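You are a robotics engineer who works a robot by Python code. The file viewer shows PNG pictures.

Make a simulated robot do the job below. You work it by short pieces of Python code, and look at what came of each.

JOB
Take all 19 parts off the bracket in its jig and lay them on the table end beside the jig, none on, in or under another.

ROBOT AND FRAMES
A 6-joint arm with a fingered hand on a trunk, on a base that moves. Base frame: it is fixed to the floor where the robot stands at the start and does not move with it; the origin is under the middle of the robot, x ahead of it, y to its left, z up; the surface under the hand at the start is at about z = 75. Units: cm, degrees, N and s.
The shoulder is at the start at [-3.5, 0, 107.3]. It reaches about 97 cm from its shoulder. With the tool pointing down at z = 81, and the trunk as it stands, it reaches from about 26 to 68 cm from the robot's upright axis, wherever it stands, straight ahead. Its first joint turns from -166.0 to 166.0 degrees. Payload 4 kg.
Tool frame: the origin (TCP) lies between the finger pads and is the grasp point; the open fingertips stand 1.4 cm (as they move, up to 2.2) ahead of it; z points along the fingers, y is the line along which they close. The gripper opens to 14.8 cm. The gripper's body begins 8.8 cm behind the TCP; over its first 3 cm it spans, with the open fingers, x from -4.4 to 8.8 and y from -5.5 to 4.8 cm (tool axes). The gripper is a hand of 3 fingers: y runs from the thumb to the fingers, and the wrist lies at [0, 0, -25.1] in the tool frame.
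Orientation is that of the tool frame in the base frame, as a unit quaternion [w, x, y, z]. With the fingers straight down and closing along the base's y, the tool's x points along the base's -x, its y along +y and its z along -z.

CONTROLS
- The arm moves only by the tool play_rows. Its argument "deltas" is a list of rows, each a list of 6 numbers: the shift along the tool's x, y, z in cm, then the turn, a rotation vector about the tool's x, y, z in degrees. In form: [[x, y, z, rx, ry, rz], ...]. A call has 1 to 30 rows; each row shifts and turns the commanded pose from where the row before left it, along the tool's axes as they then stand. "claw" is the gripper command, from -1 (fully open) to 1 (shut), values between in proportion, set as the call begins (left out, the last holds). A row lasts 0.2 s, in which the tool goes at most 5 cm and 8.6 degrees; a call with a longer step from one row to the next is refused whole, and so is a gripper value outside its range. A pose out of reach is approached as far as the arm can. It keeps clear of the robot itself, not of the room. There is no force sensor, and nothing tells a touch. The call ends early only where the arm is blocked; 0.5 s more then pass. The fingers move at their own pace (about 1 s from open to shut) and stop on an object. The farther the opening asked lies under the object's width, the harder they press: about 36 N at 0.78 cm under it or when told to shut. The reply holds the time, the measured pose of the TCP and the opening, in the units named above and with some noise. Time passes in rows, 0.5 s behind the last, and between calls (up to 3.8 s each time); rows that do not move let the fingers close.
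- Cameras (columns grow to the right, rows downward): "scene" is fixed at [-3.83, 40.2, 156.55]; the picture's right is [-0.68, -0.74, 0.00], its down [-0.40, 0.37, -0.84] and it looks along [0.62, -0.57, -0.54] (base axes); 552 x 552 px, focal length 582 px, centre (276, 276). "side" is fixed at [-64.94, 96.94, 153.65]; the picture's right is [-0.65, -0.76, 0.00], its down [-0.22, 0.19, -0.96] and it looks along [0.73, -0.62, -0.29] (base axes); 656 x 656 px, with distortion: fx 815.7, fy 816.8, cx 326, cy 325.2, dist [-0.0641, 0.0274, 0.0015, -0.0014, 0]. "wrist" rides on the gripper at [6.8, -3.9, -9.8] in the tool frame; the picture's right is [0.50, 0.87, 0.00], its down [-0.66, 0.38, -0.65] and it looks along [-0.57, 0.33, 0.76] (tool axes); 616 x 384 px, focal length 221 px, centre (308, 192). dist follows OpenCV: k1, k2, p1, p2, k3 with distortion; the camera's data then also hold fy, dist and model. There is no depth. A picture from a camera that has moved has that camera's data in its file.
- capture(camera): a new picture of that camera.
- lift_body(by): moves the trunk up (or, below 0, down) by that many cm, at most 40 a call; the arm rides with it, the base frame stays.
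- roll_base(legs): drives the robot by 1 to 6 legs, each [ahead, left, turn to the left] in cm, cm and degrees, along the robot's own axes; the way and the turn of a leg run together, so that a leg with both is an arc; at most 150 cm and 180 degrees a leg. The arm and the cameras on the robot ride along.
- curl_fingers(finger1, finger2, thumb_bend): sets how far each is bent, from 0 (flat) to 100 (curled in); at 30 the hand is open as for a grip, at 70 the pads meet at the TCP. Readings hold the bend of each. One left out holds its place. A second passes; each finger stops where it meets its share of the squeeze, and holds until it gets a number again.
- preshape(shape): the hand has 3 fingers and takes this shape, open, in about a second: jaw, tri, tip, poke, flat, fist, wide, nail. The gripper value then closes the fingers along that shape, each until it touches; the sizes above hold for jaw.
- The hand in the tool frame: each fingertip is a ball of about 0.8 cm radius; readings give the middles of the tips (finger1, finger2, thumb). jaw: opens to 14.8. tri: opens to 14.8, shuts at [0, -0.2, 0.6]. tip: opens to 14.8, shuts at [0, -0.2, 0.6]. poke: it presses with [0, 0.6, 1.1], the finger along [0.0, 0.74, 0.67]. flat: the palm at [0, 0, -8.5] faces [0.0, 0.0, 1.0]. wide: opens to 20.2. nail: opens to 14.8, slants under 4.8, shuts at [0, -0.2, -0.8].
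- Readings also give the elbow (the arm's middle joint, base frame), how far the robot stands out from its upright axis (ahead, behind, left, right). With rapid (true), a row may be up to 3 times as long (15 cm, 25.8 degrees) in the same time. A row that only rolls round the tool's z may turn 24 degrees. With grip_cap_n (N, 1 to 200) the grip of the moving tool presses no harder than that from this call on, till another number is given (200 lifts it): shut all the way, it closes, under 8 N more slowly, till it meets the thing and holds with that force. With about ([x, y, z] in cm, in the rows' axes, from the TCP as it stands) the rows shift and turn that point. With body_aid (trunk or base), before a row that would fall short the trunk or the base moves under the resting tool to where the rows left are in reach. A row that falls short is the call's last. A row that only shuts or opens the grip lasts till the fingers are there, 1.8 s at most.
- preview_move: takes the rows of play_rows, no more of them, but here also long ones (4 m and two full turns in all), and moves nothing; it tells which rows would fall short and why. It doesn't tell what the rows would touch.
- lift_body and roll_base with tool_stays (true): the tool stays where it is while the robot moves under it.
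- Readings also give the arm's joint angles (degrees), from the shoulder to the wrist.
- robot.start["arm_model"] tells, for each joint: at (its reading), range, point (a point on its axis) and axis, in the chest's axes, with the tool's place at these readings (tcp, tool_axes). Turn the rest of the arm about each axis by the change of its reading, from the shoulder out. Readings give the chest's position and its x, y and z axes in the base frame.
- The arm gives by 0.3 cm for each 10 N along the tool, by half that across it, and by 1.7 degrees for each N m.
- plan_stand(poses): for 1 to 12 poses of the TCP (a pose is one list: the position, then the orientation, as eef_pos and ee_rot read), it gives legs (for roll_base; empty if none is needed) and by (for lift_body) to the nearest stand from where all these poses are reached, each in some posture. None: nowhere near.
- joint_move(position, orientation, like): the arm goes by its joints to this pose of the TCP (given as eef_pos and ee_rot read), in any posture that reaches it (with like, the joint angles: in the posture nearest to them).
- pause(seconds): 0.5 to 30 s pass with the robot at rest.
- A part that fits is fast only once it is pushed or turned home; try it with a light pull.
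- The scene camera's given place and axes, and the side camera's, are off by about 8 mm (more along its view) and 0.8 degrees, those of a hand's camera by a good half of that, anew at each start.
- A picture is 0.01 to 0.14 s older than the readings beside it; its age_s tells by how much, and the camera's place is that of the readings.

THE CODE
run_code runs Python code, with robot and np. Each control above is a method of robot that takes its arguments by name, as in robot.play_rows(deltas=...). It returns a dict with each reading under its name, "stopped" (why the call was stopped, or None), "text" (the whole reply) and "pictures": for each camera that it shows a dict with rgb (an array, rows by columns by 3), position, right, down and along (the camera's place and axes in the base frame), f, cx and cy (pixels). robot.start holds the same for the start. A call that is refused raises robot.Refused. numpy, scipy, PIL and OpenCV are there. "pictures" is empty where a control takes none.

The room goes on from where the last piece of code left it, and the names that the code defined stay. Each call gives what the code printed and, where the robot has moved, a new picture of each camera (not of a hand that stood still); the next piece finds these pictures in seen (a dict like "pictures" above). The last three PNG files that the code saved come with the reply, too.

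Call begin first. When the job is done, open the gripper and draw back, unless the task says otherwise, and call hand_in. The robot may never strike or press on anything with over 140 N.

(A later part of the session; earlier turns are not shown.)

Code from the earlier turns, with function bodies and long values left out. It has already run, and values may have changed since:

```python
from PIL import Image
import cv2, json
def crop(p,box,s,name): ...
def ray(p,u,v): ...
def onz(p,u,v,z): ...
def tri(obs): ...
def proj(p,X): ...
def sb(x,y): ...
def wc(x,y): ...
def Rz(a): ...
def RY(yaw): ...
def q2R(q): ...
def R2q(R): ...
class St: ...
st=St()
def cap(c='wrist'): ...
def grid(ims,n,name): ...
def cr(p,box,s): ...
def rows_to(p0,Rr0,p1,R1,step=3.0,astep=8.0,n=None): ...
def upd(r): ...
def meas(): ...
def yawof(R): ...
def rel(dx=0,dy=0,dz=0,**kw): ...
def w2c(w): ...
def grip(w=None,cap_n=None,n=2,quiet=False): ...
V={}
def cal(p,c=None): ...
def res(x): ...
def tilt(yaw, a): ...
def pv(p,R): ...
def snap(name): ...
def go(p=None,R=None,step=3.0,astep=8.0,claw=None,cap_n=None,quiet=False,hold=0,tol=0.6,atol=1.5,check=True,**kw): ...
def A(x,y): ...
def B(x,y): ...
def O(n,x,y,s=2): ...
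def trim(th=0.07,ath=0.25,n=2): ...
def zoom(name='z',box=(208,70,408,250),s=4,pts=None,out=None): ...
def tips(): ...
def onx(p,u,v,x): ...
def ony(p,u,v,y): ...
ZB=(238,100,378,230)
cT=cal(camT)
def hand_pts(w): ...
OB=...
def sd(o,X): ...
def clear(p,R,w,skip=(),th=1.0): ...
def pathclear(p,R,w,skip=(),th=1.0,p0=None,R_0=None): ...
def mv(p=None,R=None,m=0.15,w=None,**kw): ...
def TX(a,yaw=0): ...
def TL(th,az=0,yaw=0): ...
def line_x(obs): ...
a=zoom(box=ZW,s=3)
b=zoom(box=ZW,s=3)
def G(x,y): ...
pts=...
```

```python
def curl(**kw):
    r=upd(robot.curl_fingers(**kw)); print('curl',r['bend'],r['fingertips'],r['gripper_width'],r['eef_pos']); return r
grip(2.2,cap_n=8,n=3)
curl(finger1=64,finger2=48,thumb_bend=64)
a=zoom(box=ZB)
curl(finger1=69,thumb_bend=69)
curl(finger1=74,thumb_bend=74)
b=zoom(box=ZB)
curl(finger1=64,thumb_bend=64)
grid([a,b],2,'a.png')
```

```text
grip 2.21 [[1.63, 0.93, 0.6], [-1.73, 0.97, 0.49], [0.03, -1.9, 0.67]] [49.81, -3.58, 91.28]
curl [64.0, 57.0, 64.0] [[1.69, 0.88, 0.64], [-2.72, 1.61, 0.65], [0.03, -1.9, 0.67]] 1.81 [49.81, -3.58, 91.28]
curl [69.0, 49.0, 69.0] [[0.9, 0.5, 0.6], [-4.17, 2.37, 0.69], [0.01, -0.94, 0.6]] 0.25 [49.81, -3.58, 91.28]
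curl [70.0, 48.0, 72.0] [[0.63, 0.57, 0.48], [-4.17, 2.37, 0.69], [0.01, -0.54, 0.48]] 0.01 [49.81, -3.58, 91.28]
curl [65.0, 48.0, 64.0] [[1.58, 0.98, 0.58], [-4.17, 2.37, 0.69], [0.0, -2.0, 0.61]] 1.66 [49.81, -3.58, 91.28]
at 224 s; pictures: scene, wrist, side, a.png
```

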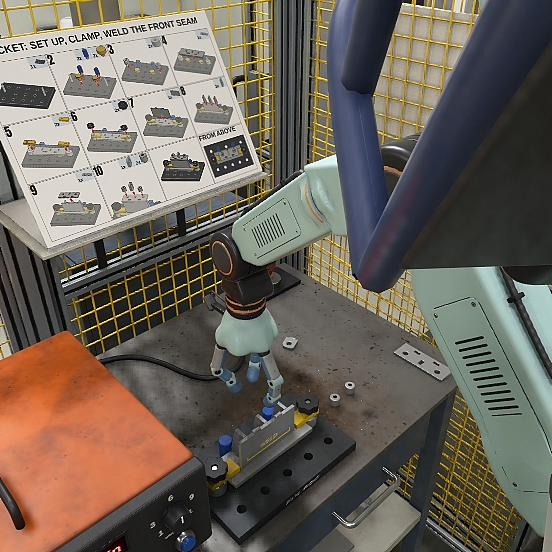

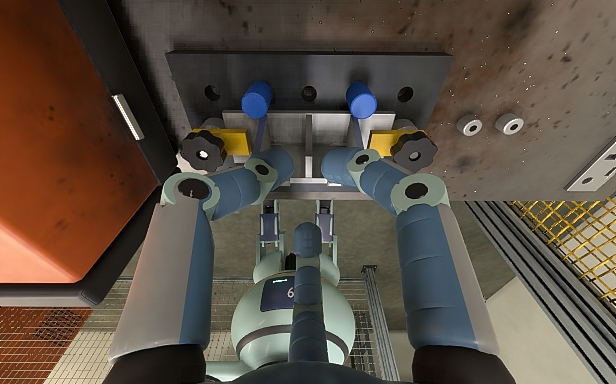

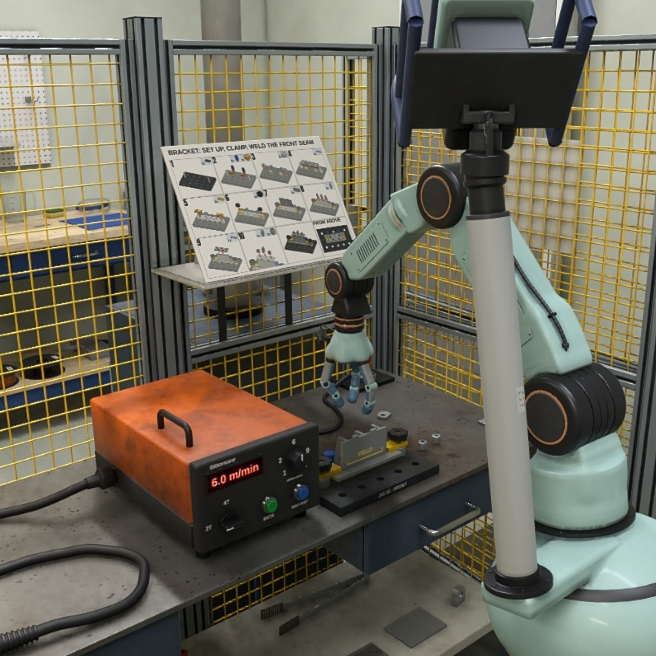

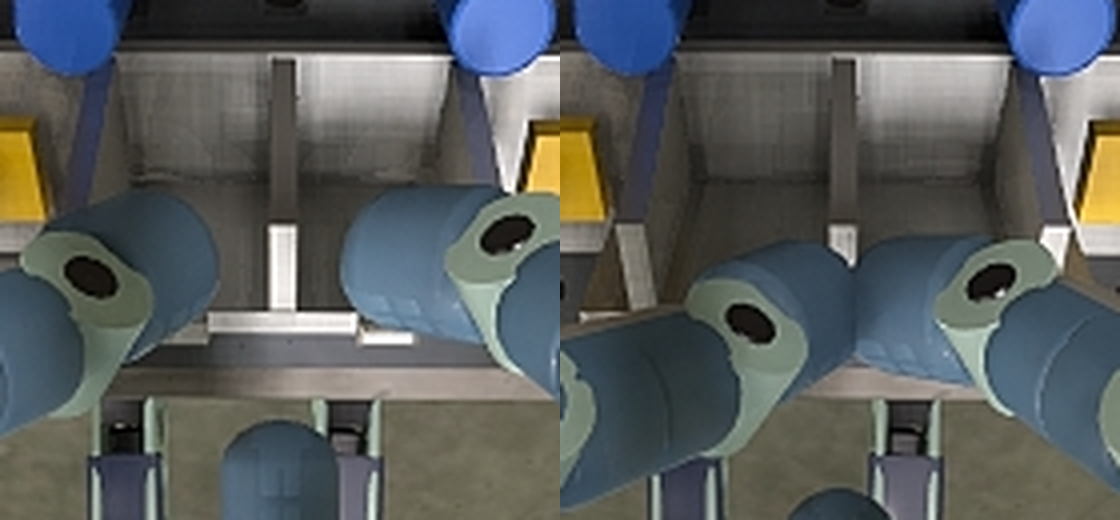

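```python
mv([46.85,-8.1,90],-210);mv([46.85,-8.1,87]);trim()
a=zoom(box=ZB)
mv([46.85,-8.1,84.5],step=0.7);trim()
b=zoom(box=ZB)
curl(finger1=73,thumb_bend=73)
c=zoom(box=ZB)
grid([a,b,c],3,'a.png')
```

```text
at [46.77 -8.09 90.13] err [-0.08  0.01  0.13] rot [ 0.22 -0.06  0.34] w 1.75 j [2.6, 45.7, 108.3]
at [46.73 -8.03 87.18] err [-0.12  0.07  0.18] rot [0.03 0.11 0.34] w 1.75 j [2.6, 42.0, 108.3]
trim [-0.07 -0.11 -0.11] [ 0.14  0.08 -0.13]
  near {'gR': (0.49, 'f1'), 'gM': (0.67, 'th')}
at [46.82 -8.15 84.48] err [-0.03 -0.05 -0.02] rot [ 0.03  0.11 -0.13] w 1.75 j [2.8, 38.8, 108.7]
trim [-0.03 -0.05 -0.02] [ 0.03  0.11 -0.13]
curl [68.0, 48.0, 69.0] [[1.01, 0.68, 0.61], [-4.17, 2.37, 0.69], [0.04, -0.92, 0.55]] 0.35 [46.81, -8.21, 84.5]
at 229 s; pictures: scene, wrist, side, a.png
```

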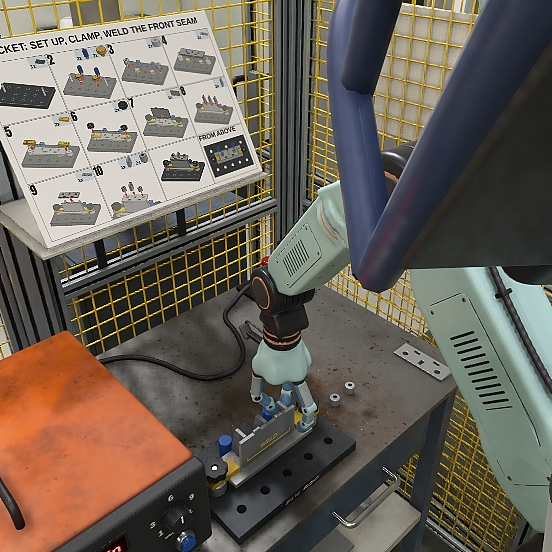

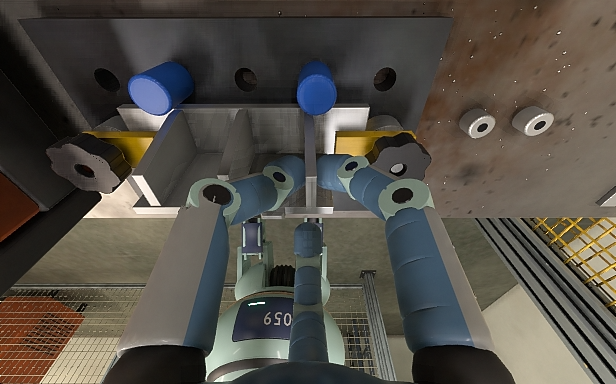

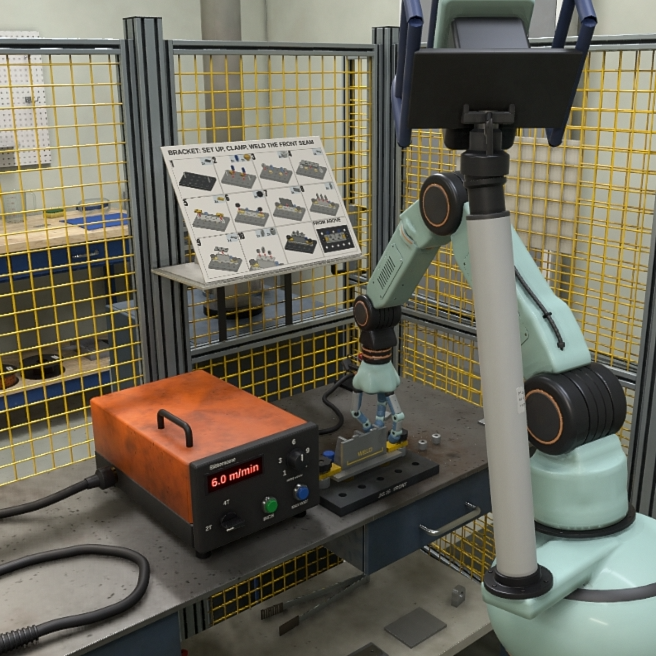

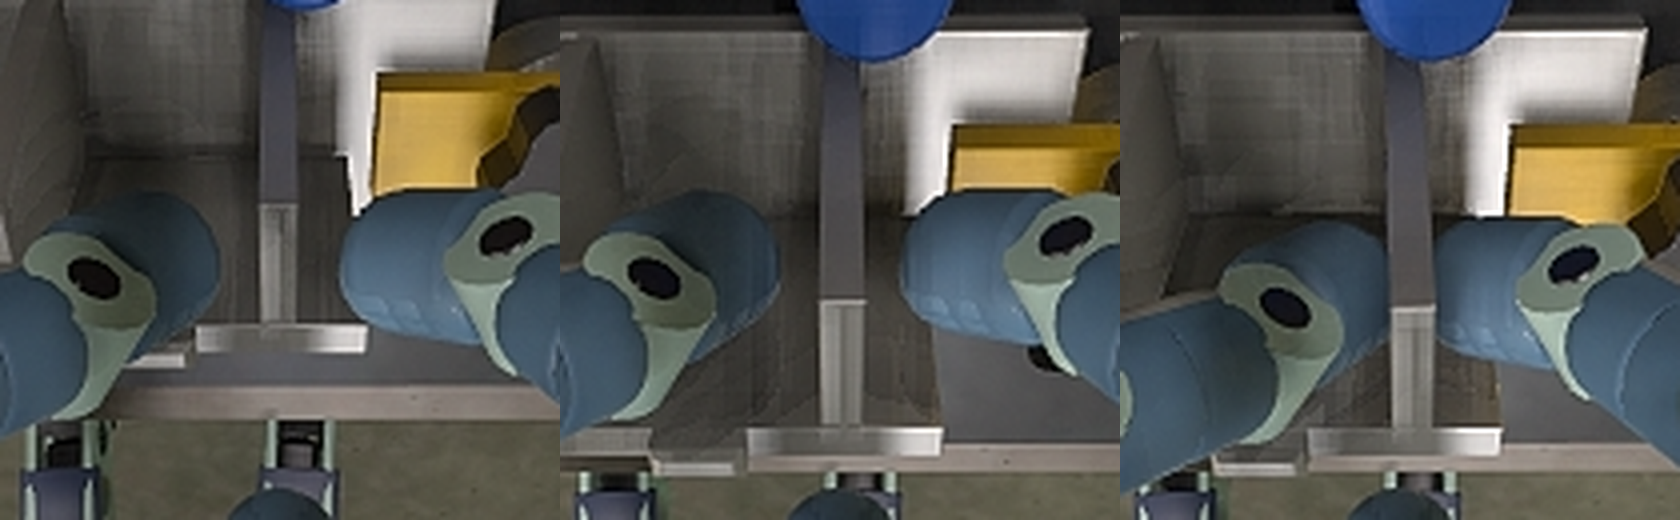

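```python
del OB['gR']
rel(dz=0.5,step=0.25);a=zoom(box=ZB);print(st.r['fingertips'])
rel(dx=0.15,dz=0.7,step=0.25);b=zoom(box=ZB);print(st.r['fingertips'])
rel(dx=0.3,dz=1.5,step=0.5);c=zoom(box=ZB);print(st.r['fingertips'])
grid([a,b,c],3,'a.png')
```

```text
at [46.7  -8.12 84.94] err [-0.15 -0.02 -0.06] rot [ 0.11 -0.03 -0.13] w 0.28 j [2.8, 39.3, 108.7]
[[0.96, 0.9, 0.74], [-4.17, 2.37, 0.69], [0.0, -0.64, 0.47]]
at [46.89 -8.12 85.74] err [-0.11 -0.02  0.04] rot [ 0.11 -0.03 -0.13] w 0.28 j [2.7, 40.4, 108.8]
[[0.96, 0.9, 0.74], [-4.17, 2.37, 0.69], [-0.04, -0.52, 0.43]]
at [47.33 -8.09 87.29] err [0.03 0.01 0.09] rot [ 0.11 -0.03 -0.13] w 0.28 j [2.6, 42.6, 109.0]
[[0.96, 0.9, 0.74], [-4.17, 2.37, 0.69], [-0.04, -0.52, 0.43]]
at 231 s; pictures: scene, wrist, side, a.png
```

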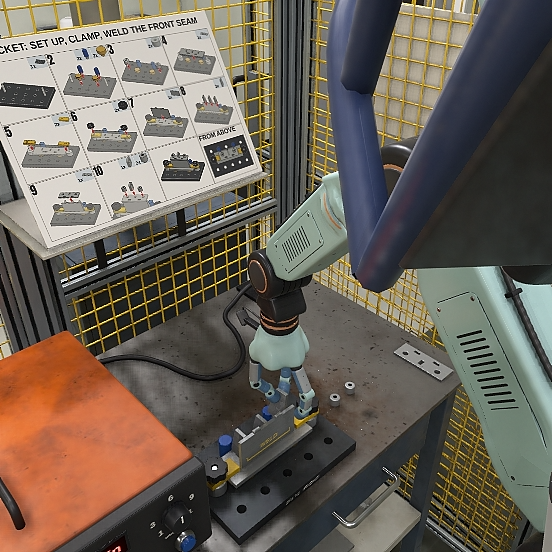

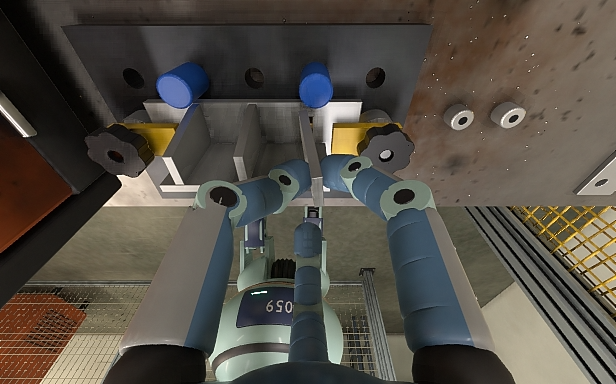

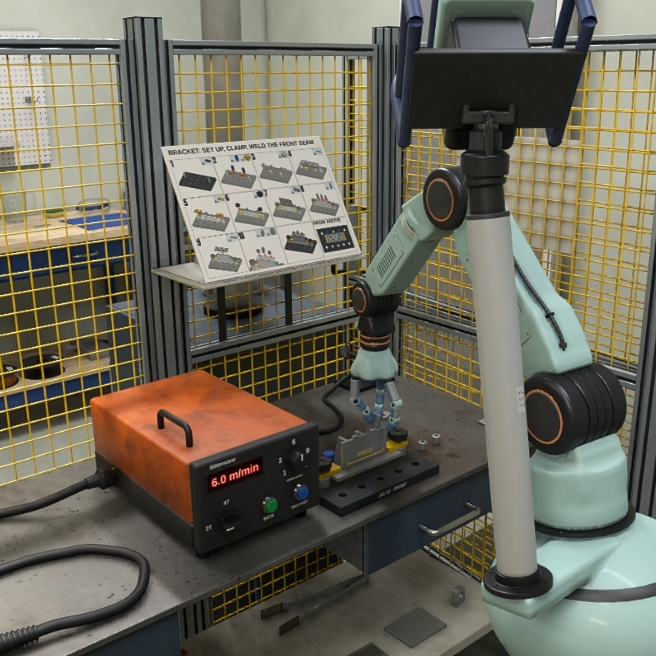

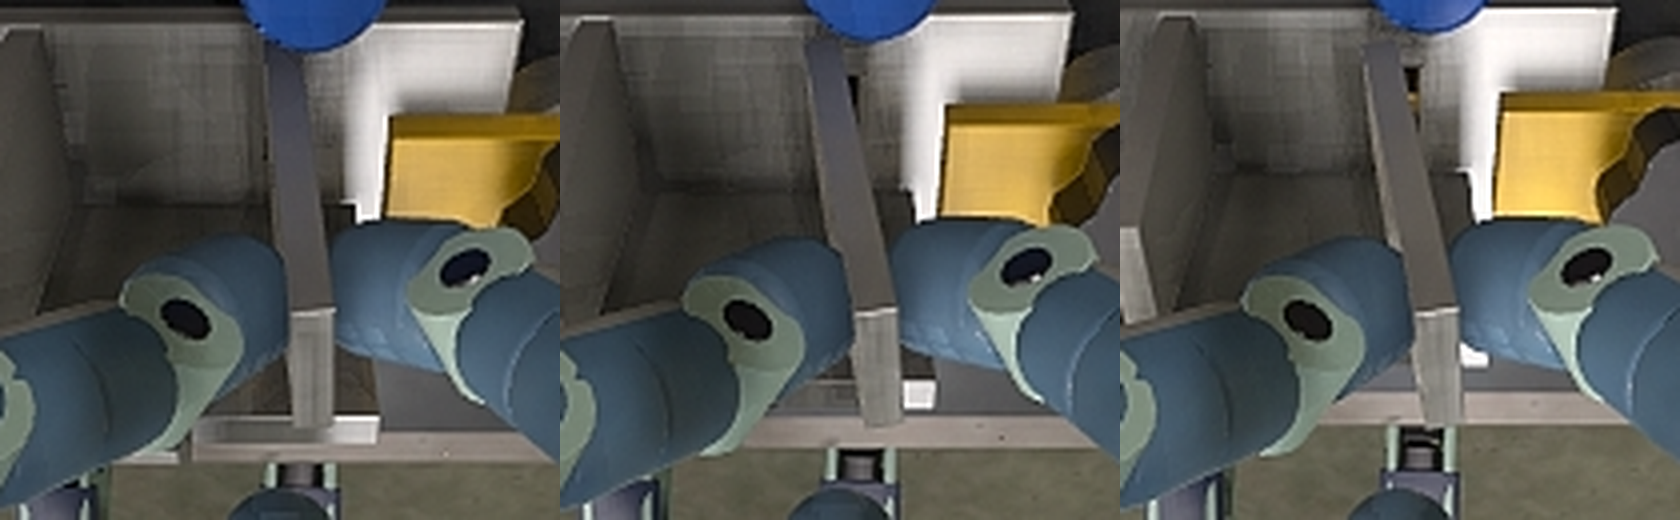

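```python
rel(dx=0.3,dz=7,step=1.2)
im=zoom(box=ZB,s=7,out='a.png')
print(st.r['fingertips'])
Rg=RY(-210)
cW={'position':Rg@cT['position'],'right':Rg@cT['right'],'down':Rg@cT['down'],'along':Rg@cT['along'],'f':cT['f'],'cx':308,'cy':192}
print(onz(cW,317.3,178,0.56),onz(cW,318.7,206.3,0.56),onz(cW,303,111.3,-5.25))
```

```text
at [47.46 -8.1  94.28] err [-0.14  0.    0.08] rot [ 0.11 -0.03 -0.13] w 0.28 j [2.3, 51.7, 109.3]
[[0.96, 0.9, 0.74], [-4.17, 2.37, 0.69], [-0.04, -0.52, 0.43]]
[ 1.07 -0.47  0.56] [-1.05 -0.62  0.56] [ 2.4   0.37 -5.25]
at 233 s; pictures: scene, wrist, side, a.png
```

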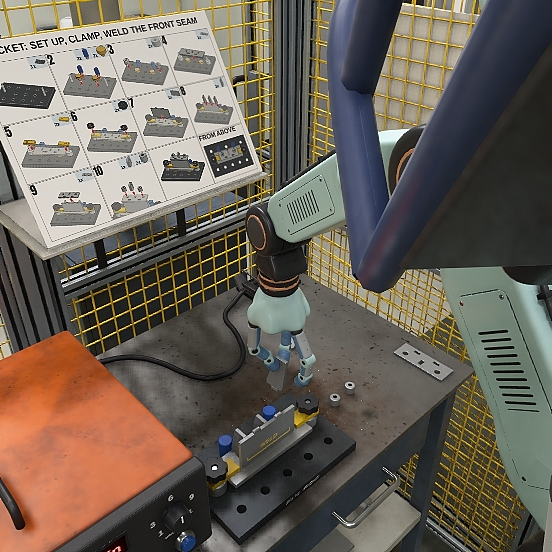

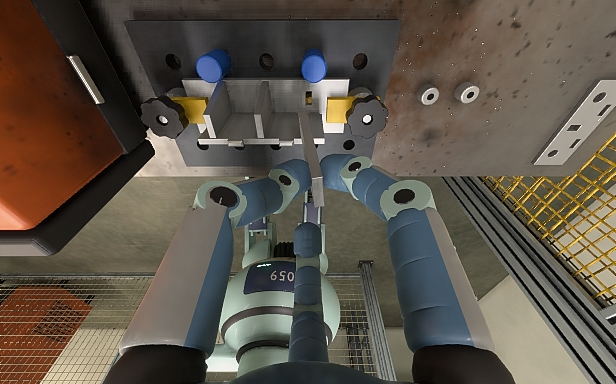

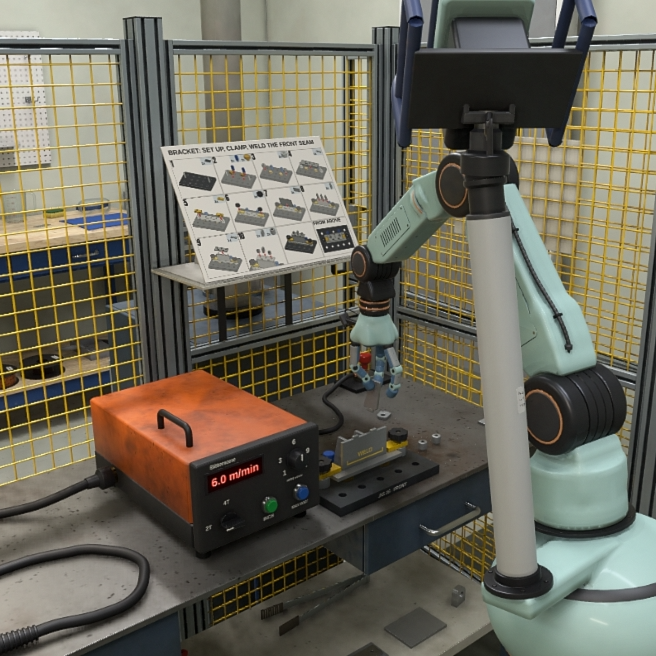

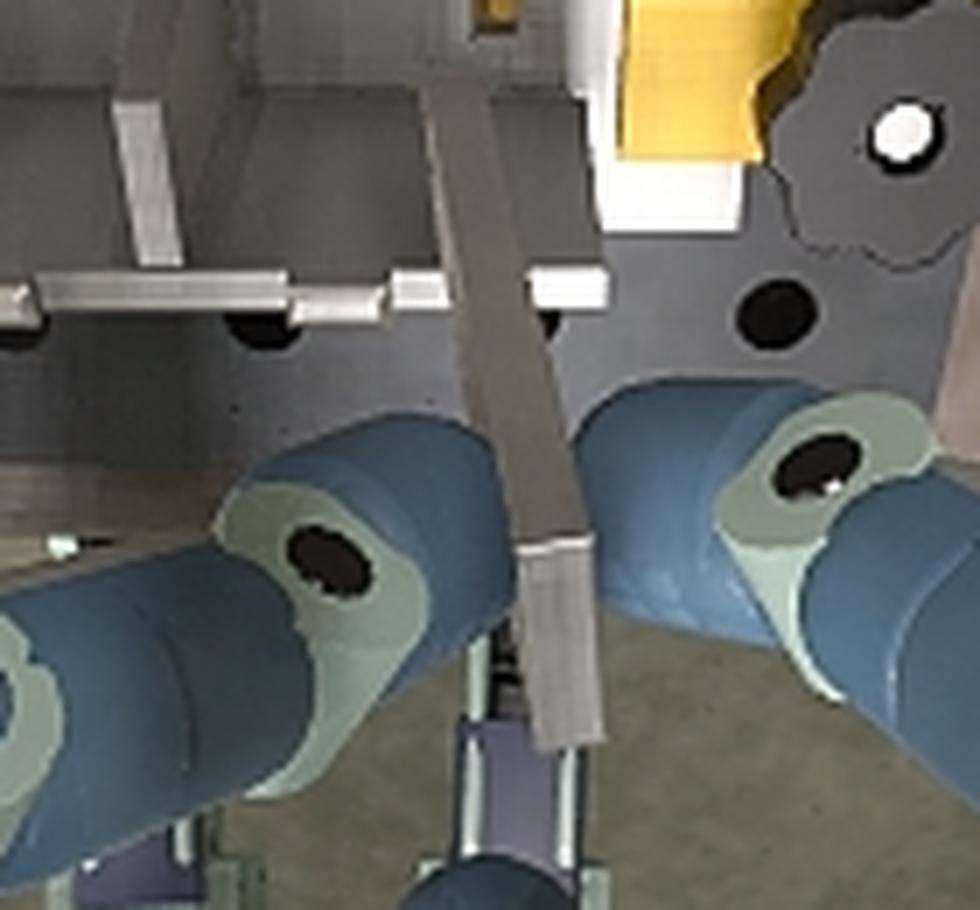

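```python
mv([50,-20,94],-130,astep=7);mv([53,-32,92],-30,astep=7)
R=TL(52,0,-30)
mv([56,-34,87],R,astep=5)
a=zoom(box=ZB,s=6)
low=Rg.T@np.array([0.5,0.1,-6.3])
tgt=np.array([65.0,-37.8,75.05])-R@low;print(tgt)
mv(tgt+[0,0,3]);trim()
b=zoom(box=ZB,s=6);print(st.r['fingertips'])
grid([a,b],2,'a.png')
```

```text
at [ 50.13 -20.07  93.93] err [ 0.13 -0.07 -0.07] rot [ 0.15 -0.06 -0.31] w 0.28 j [4.3, 57.6, 16.5]
at [ 52.94 -32.04  91.89] err [-0.06 -0.04 -0.11] rot [-0.19  0.17 -0.02] w 0.28 j [5.3, 66.3, -92.5]
at [ 55.98 -34.02  87.07] err [-0.02 -0.02  0.07] rot [ 0.07 -0.31  0.1 ] w 0.26 j [-65.9, 54.2, -27.5]
[ 65.5  -32.77  78.85]
at [ 65.4  -32.7   81.76] err [-0.1   0.07 -0.09] rot [ 0.11 -0.26 -0.05] w 0.28 j [-56.0, 65.4, -44.1]
trim [ 0.13 -0.06  0.11] [0.15 0.43 0.3 ]
[[1.16, 0.95, 0.7], [-4.17, 2.37, 0.69], [-0.04, -0.52, 0.43]]
at 244 s; pictures: scene, wrist, side, a.png
```

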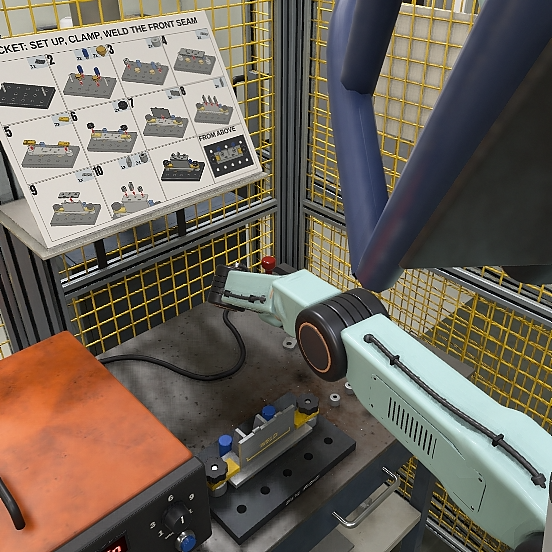

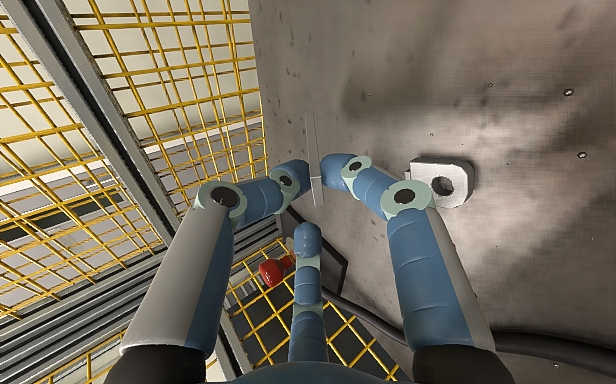

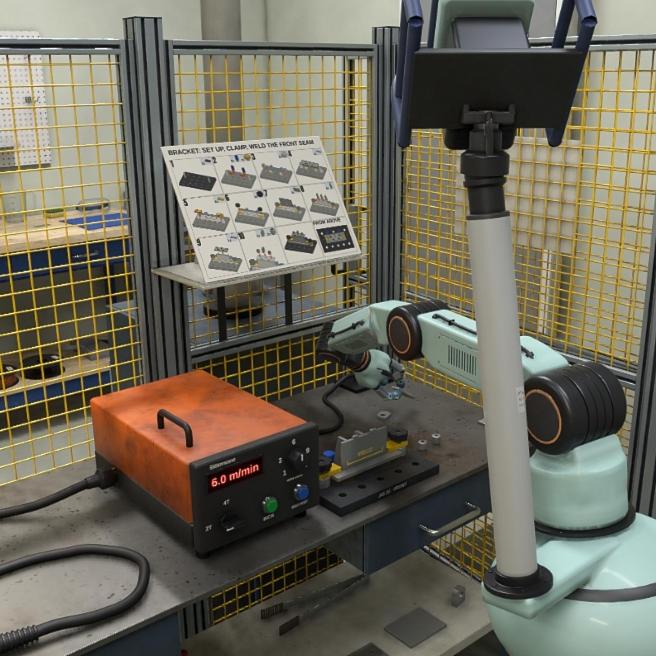

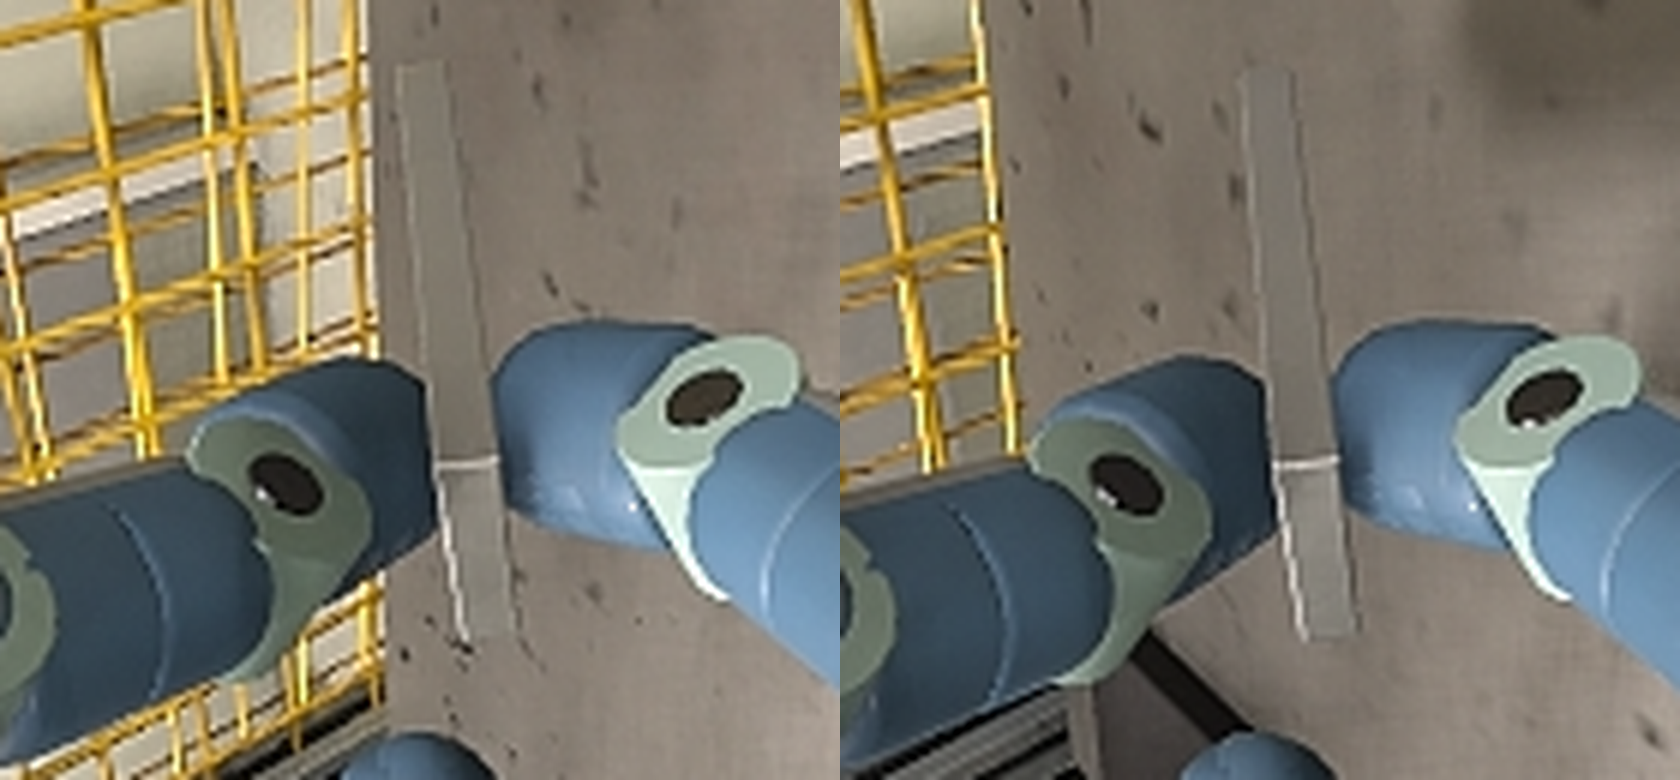

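```python
mv([65.3,-32.8,79.4],step=0.8);a=zoom(box=ZB)
mv([65.3,-32.6,78.5],step=0.3);b=zoom(box=ZB);print(st.r['fingertips'])
curl(thumb_bend=64);c=zoom(box=ZB)
curl(finger1=66);d=zoom(box=ZB)
grid([a,b,c,d],2,'a.png')
```

```text
at [ 65.44 -32.82  79.47] err [ 0.14 -0.02  0.07] rot [0.06 0.45 0.01] w 0.28 j [-56.1, 65.7, -44.6]
  near {'lugP': (0.57, 'f1')}
at [ 65.43 -32.61  78.69] err [ 0.13 -0.01  0.19] rot [-0.11  0.31 -0.08] w 0.27 j [-56.1, 65.7, -44.4]
[[1.16, 0.95, 0.7], [-4.17, 2.37, 0.69], [0.04, -0.35, 0.36]]
curl [65.0, 48.0, 64.0] [[1.26, 0.9, 0.78], [-4.17, 2.37, 0.69], [0.04, -1.66, 0.51]] 1.47 [65.44, -32.6, 78.66]
curl [67.0, 48.0, 64.0] [[1.0, 0.91, 0.59], [-4.17, 2.37, 0.69], [0.06, -1.81, 0.65]] 1.5 [65.44, -32.6, 78.66]
at 249 s; pictures: scene, wrist, side, a.png
```

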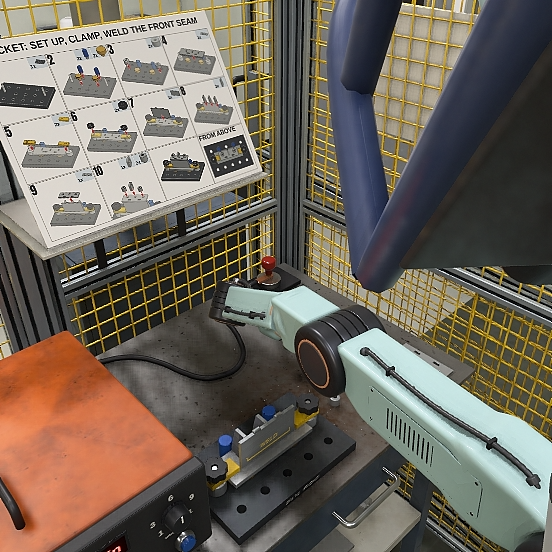

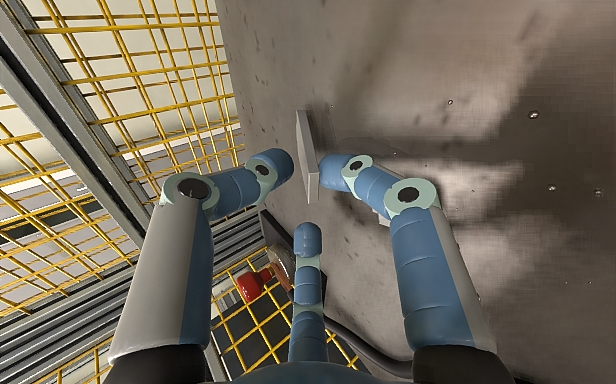

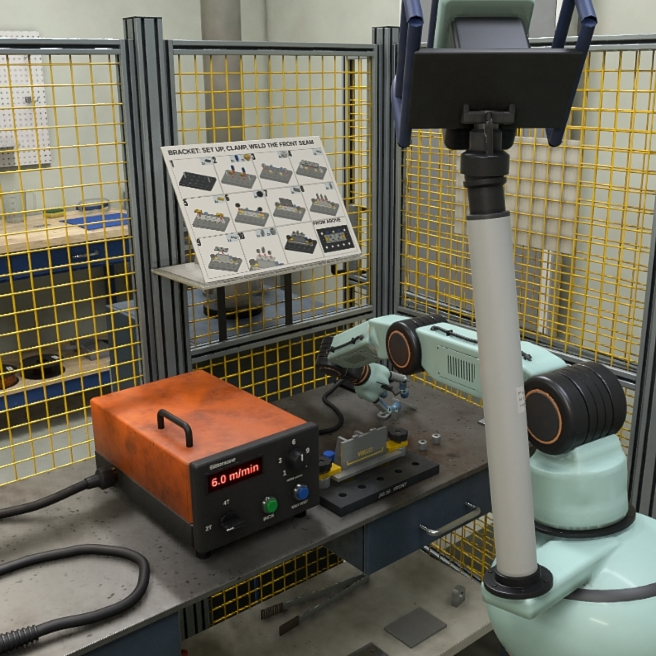

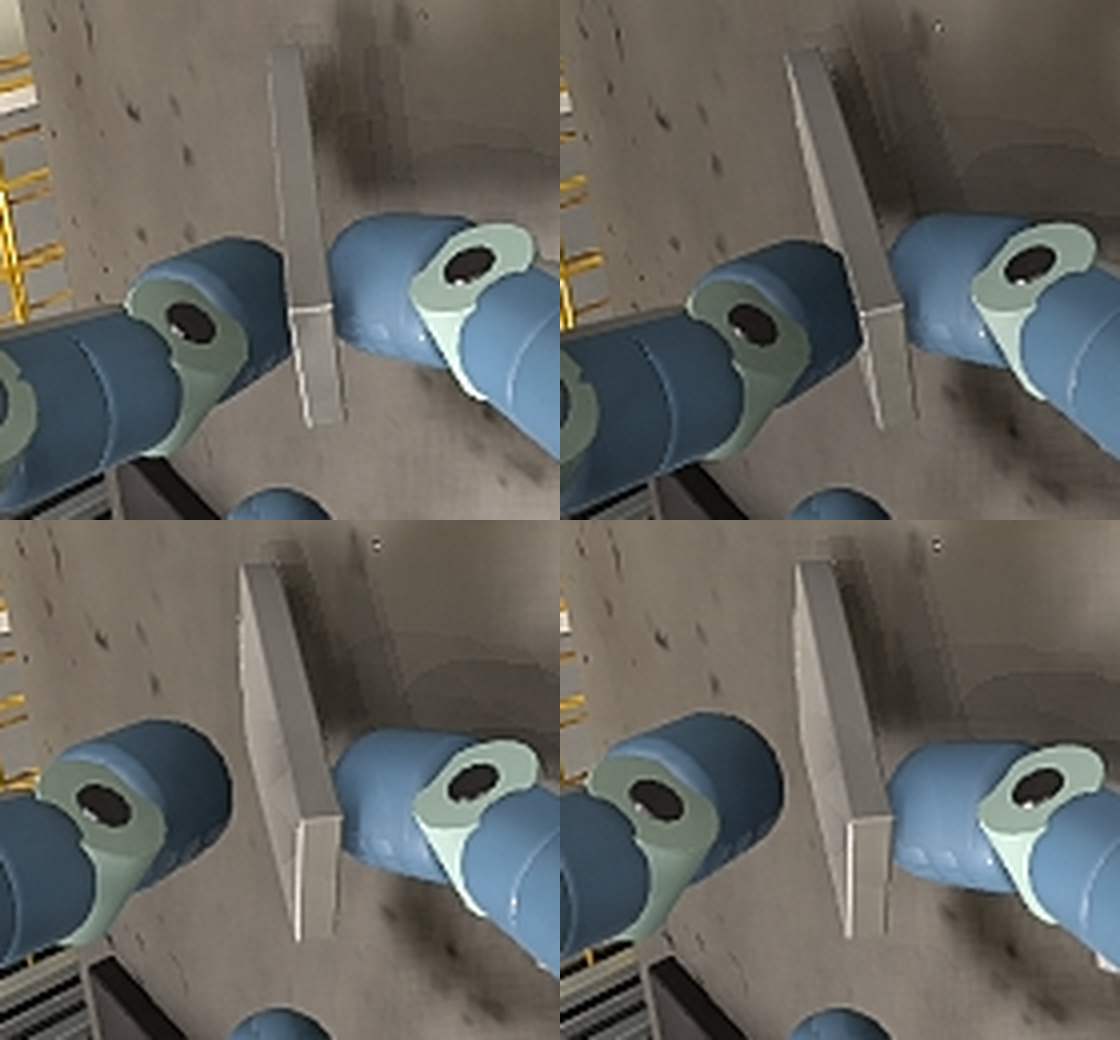

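```python
curl(finger1=61);a=zoom(box=ZB)
go(st.p+[0,1.0,0.1],step=0.3);b=zoom(box=ZB)
go(st.p+[0,1.0,0.8],step=0.5);c=zoom(box=ZB)
grid([a,b,c],3,'a.png')
```

```text
curl [61.0, 48.0, 64.0] [[2.19, 1.12, 0.59], [-4.17, 2.37, 0.69], [0.04, -1.96, 0.68]] 2.22 [65.44, -32.6, 78.68]
at [ 65.35 -31.63  78.77] err [ 0.05 -0.03  0.17] rot [-0.11  0.31 -0.08] w 2.28 j [-56.5, 65.8, -43.0]
at [ 65.38 -30.53  79.4 ] err [0.08 0.07 0.  ] rot [0.   0.25 0.11] w 2.28 j [-56.7, 66.0, -41.9]
at 255 s; pictures: scene, wrist, side, a.png
```

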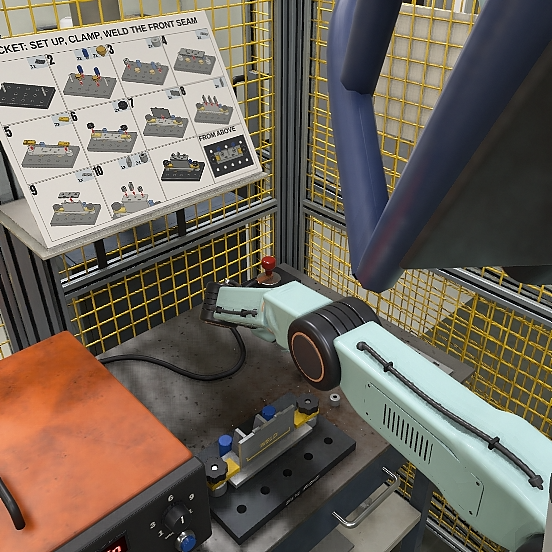

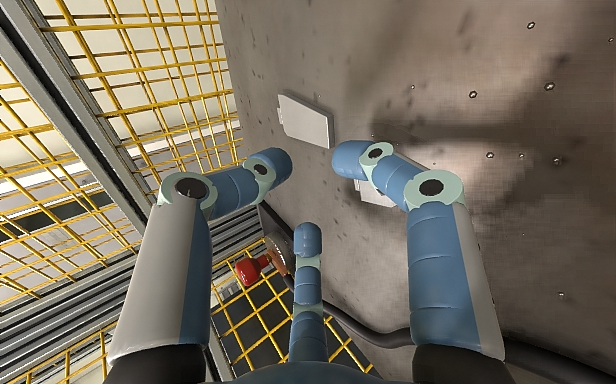

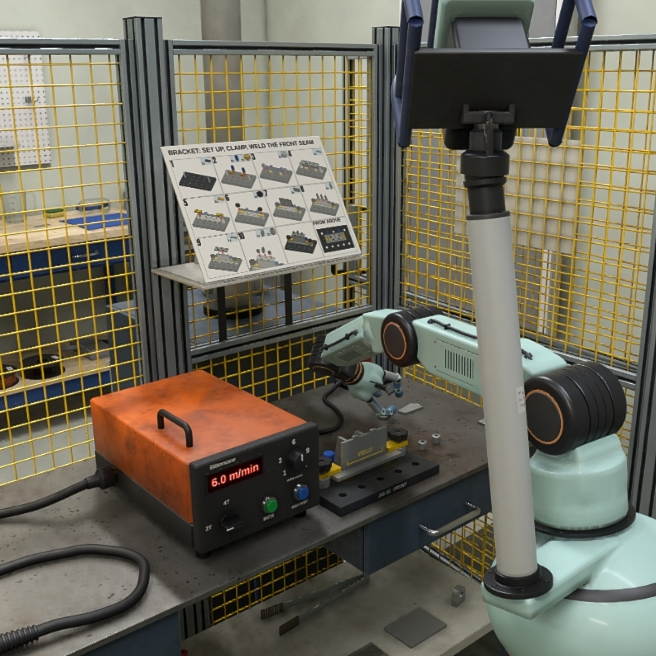

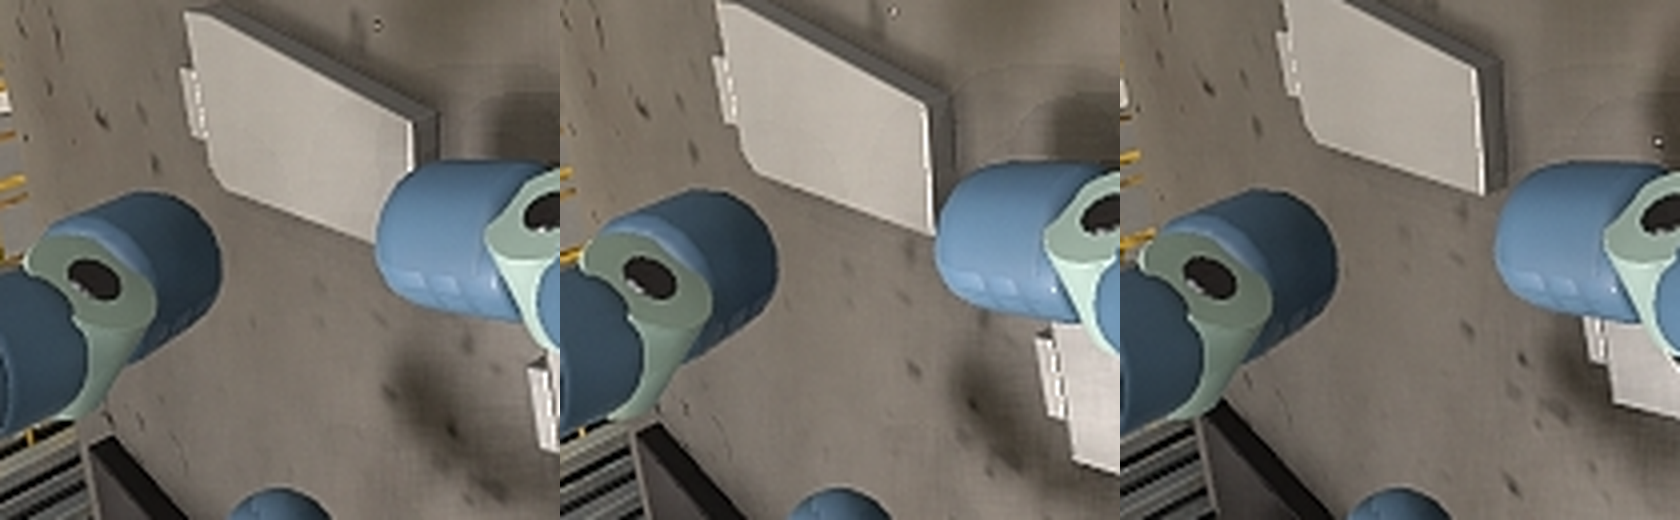

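```python
def topview(p,z=75.6,xr=(33,73),yr=(-53,-15),s=25,docal=True,gridl=True):
    c=cal(p) if docal else p
    xs=np.arange(xr[1],xr[0],-1/s);ys=np.arange(yr[1],yr[0],-1/s)
    Y,X=np.meshgrid(ys,xs);Pw=np.stack([X.ravel(),Y.ravel(),np.full(X.size,z)],1)
    uv=(proj(c,Pw)-0.5).astype(np.float32);uv[(Pw-c['position'])@c['along']<1]=-10
    im=cv2.remap(p['rgb'],uv[:,0].reshape(X.shape),uv[:,1].reshape(X.shape),cv2.INTER_CUBIC)
    if gridl:
        for x in range(int(np.ceil(xr[0]/5))*5,int(xr[1])+1,5):
            for y in range(int(np.ceil(yr[0]/5))*5,int(yr[1])+1,5):
                q=(int((yr[1]-y)*s),int((xr[1]-x)*s));cv2.drawMarker(im,q,(255,0,0),0,8,1);cv2.putText(im,'%d,%d'%(x,y),(q[0]+3,q[1]-3),0,0.35,(0,255,255))
    return im
mv(st.p+[0,0,6]);p=snap('m');Image.fromarray(topview(p,xr=(55,73),yr=(-48,-22))).save('b.png')
mv([56,-32,88]);mv([53,-30,92],-30)
def pick_gusset(y,name):
    mv([50,(y-30)/2,92],-120);mv([46.85,y,90],-210)
    curl(finger1=64,finger2=48,thumb_bend=64)
    mv([46.85,y,87]);trim();mv([46.85,y,84.5],step=0.7);trim()
    a=zoom(box=ZB)
    curl(finger1=73,thumb_bend=71)
    b=zoom(box=ZB)
    del OB[name]
    rel(dz=0.5,step=0.25);rel(dx=0.15,dz=0.7,step=0.25);c=zoom(box=ZB)
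    rel(dx=0.3,dz=1.5,step=0.5);d=zoom(box=ZB);print(st.r['fingertips'])
    grid([a,b,c,d],2,'a.png')
pick_gusset(-3.6,'gM')
```

```text
at [ 65.35 -30.74  85.53] err [ 0.05 -0.14  0.13] rot [-0.09  0.46 -0.03] w 2.28 j [-55.8, 67.1, -44.1]
at [ 56.08 -32.06  88.11] err [ 0.08 -0.06  0.11] rot [-0.01  0.3   0.21] w 2.31 j [-64.8, 56.1, -28.2]
at [ 53.07 -30.04  92.21] err [ 0.07 -0.04  0.21] rot [-0.05  0.25  0.2 ] w 2.3 j [4.9, 65.5, -90.9]
at [ 49.95 -16.78  92.14] err [-0.05  0.02  0.14] rot [-0.43  0.28  0.16] w 2.3 j [3.1, 54.4, 10.2]
at [46.94 -3.65 90.22] err [ 0.09 -0.05  0.22] rot [-0.13  0.39  0.2 ] w 2.3 j [0.8, 45.8, 115.1]
curl [64.0, 48.0, 63.0] [[1.73, 0.98, 0.58], [-4.17, 2.37, 0.69], [0.04, -1.96, 0.68]] 1.88 [46.96, -3.66, 90.22]
at [46.81 -3.57 87.19] err [-0.04  0.03  0.19] rot [-0.16  0.28  0.45] w 1.87 j [0.9, 42.1, 114.8]
trim [-0.07 -0.05 -0.04] [ 0.25  0.05 -0.27]
  near {'gM': (0.58, 'th'), 'gL': (0.71, 'th')}
at [46.76 -3.64 84.45] err [-0.09 -0.04 -0.05] rot [ 0.25  0.05 -0.13] w 1.87 j [1.6, 38.3, 114.6]
trim [ 0.21 -0.09  0.06] [-0.06 -0.22 -0.38]
curl [68.0, 48.0, 70.0] [[0.92, 0.53, 0.51], [-4.17, 2.37, 0.69], [0.03, -1.05, 0.69]] 0.35 [47.07, -3.69, 84.61]
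at [46.92 -3.59 85.01] err [0.07 0.01 0.01] rot [-0.06 -0.22 -0.38] w 0.27 j [1.1, 38.5, 115.2]
at [47.16 -3.68 85.67] err [ 0.16 -0.08 -0.03] rot [-0.06 -0.22 -0.38] w 0.28 j [1.1, 39.5, 115.2]
at [47.43 -3.66 87.12] err [ 0.13 -0.06 -0.08] rot [-0.06 -0.22 -0.38] w 0.28 j [1.0, 41.7, 115.2]
[[1.03, 1.0, 0.74], [-4.17, 2.37, 0.69], [-0.06, -0.55, 0.46]]
at 273 s; pictures: scene, wrist, side, b.png, a.png
```

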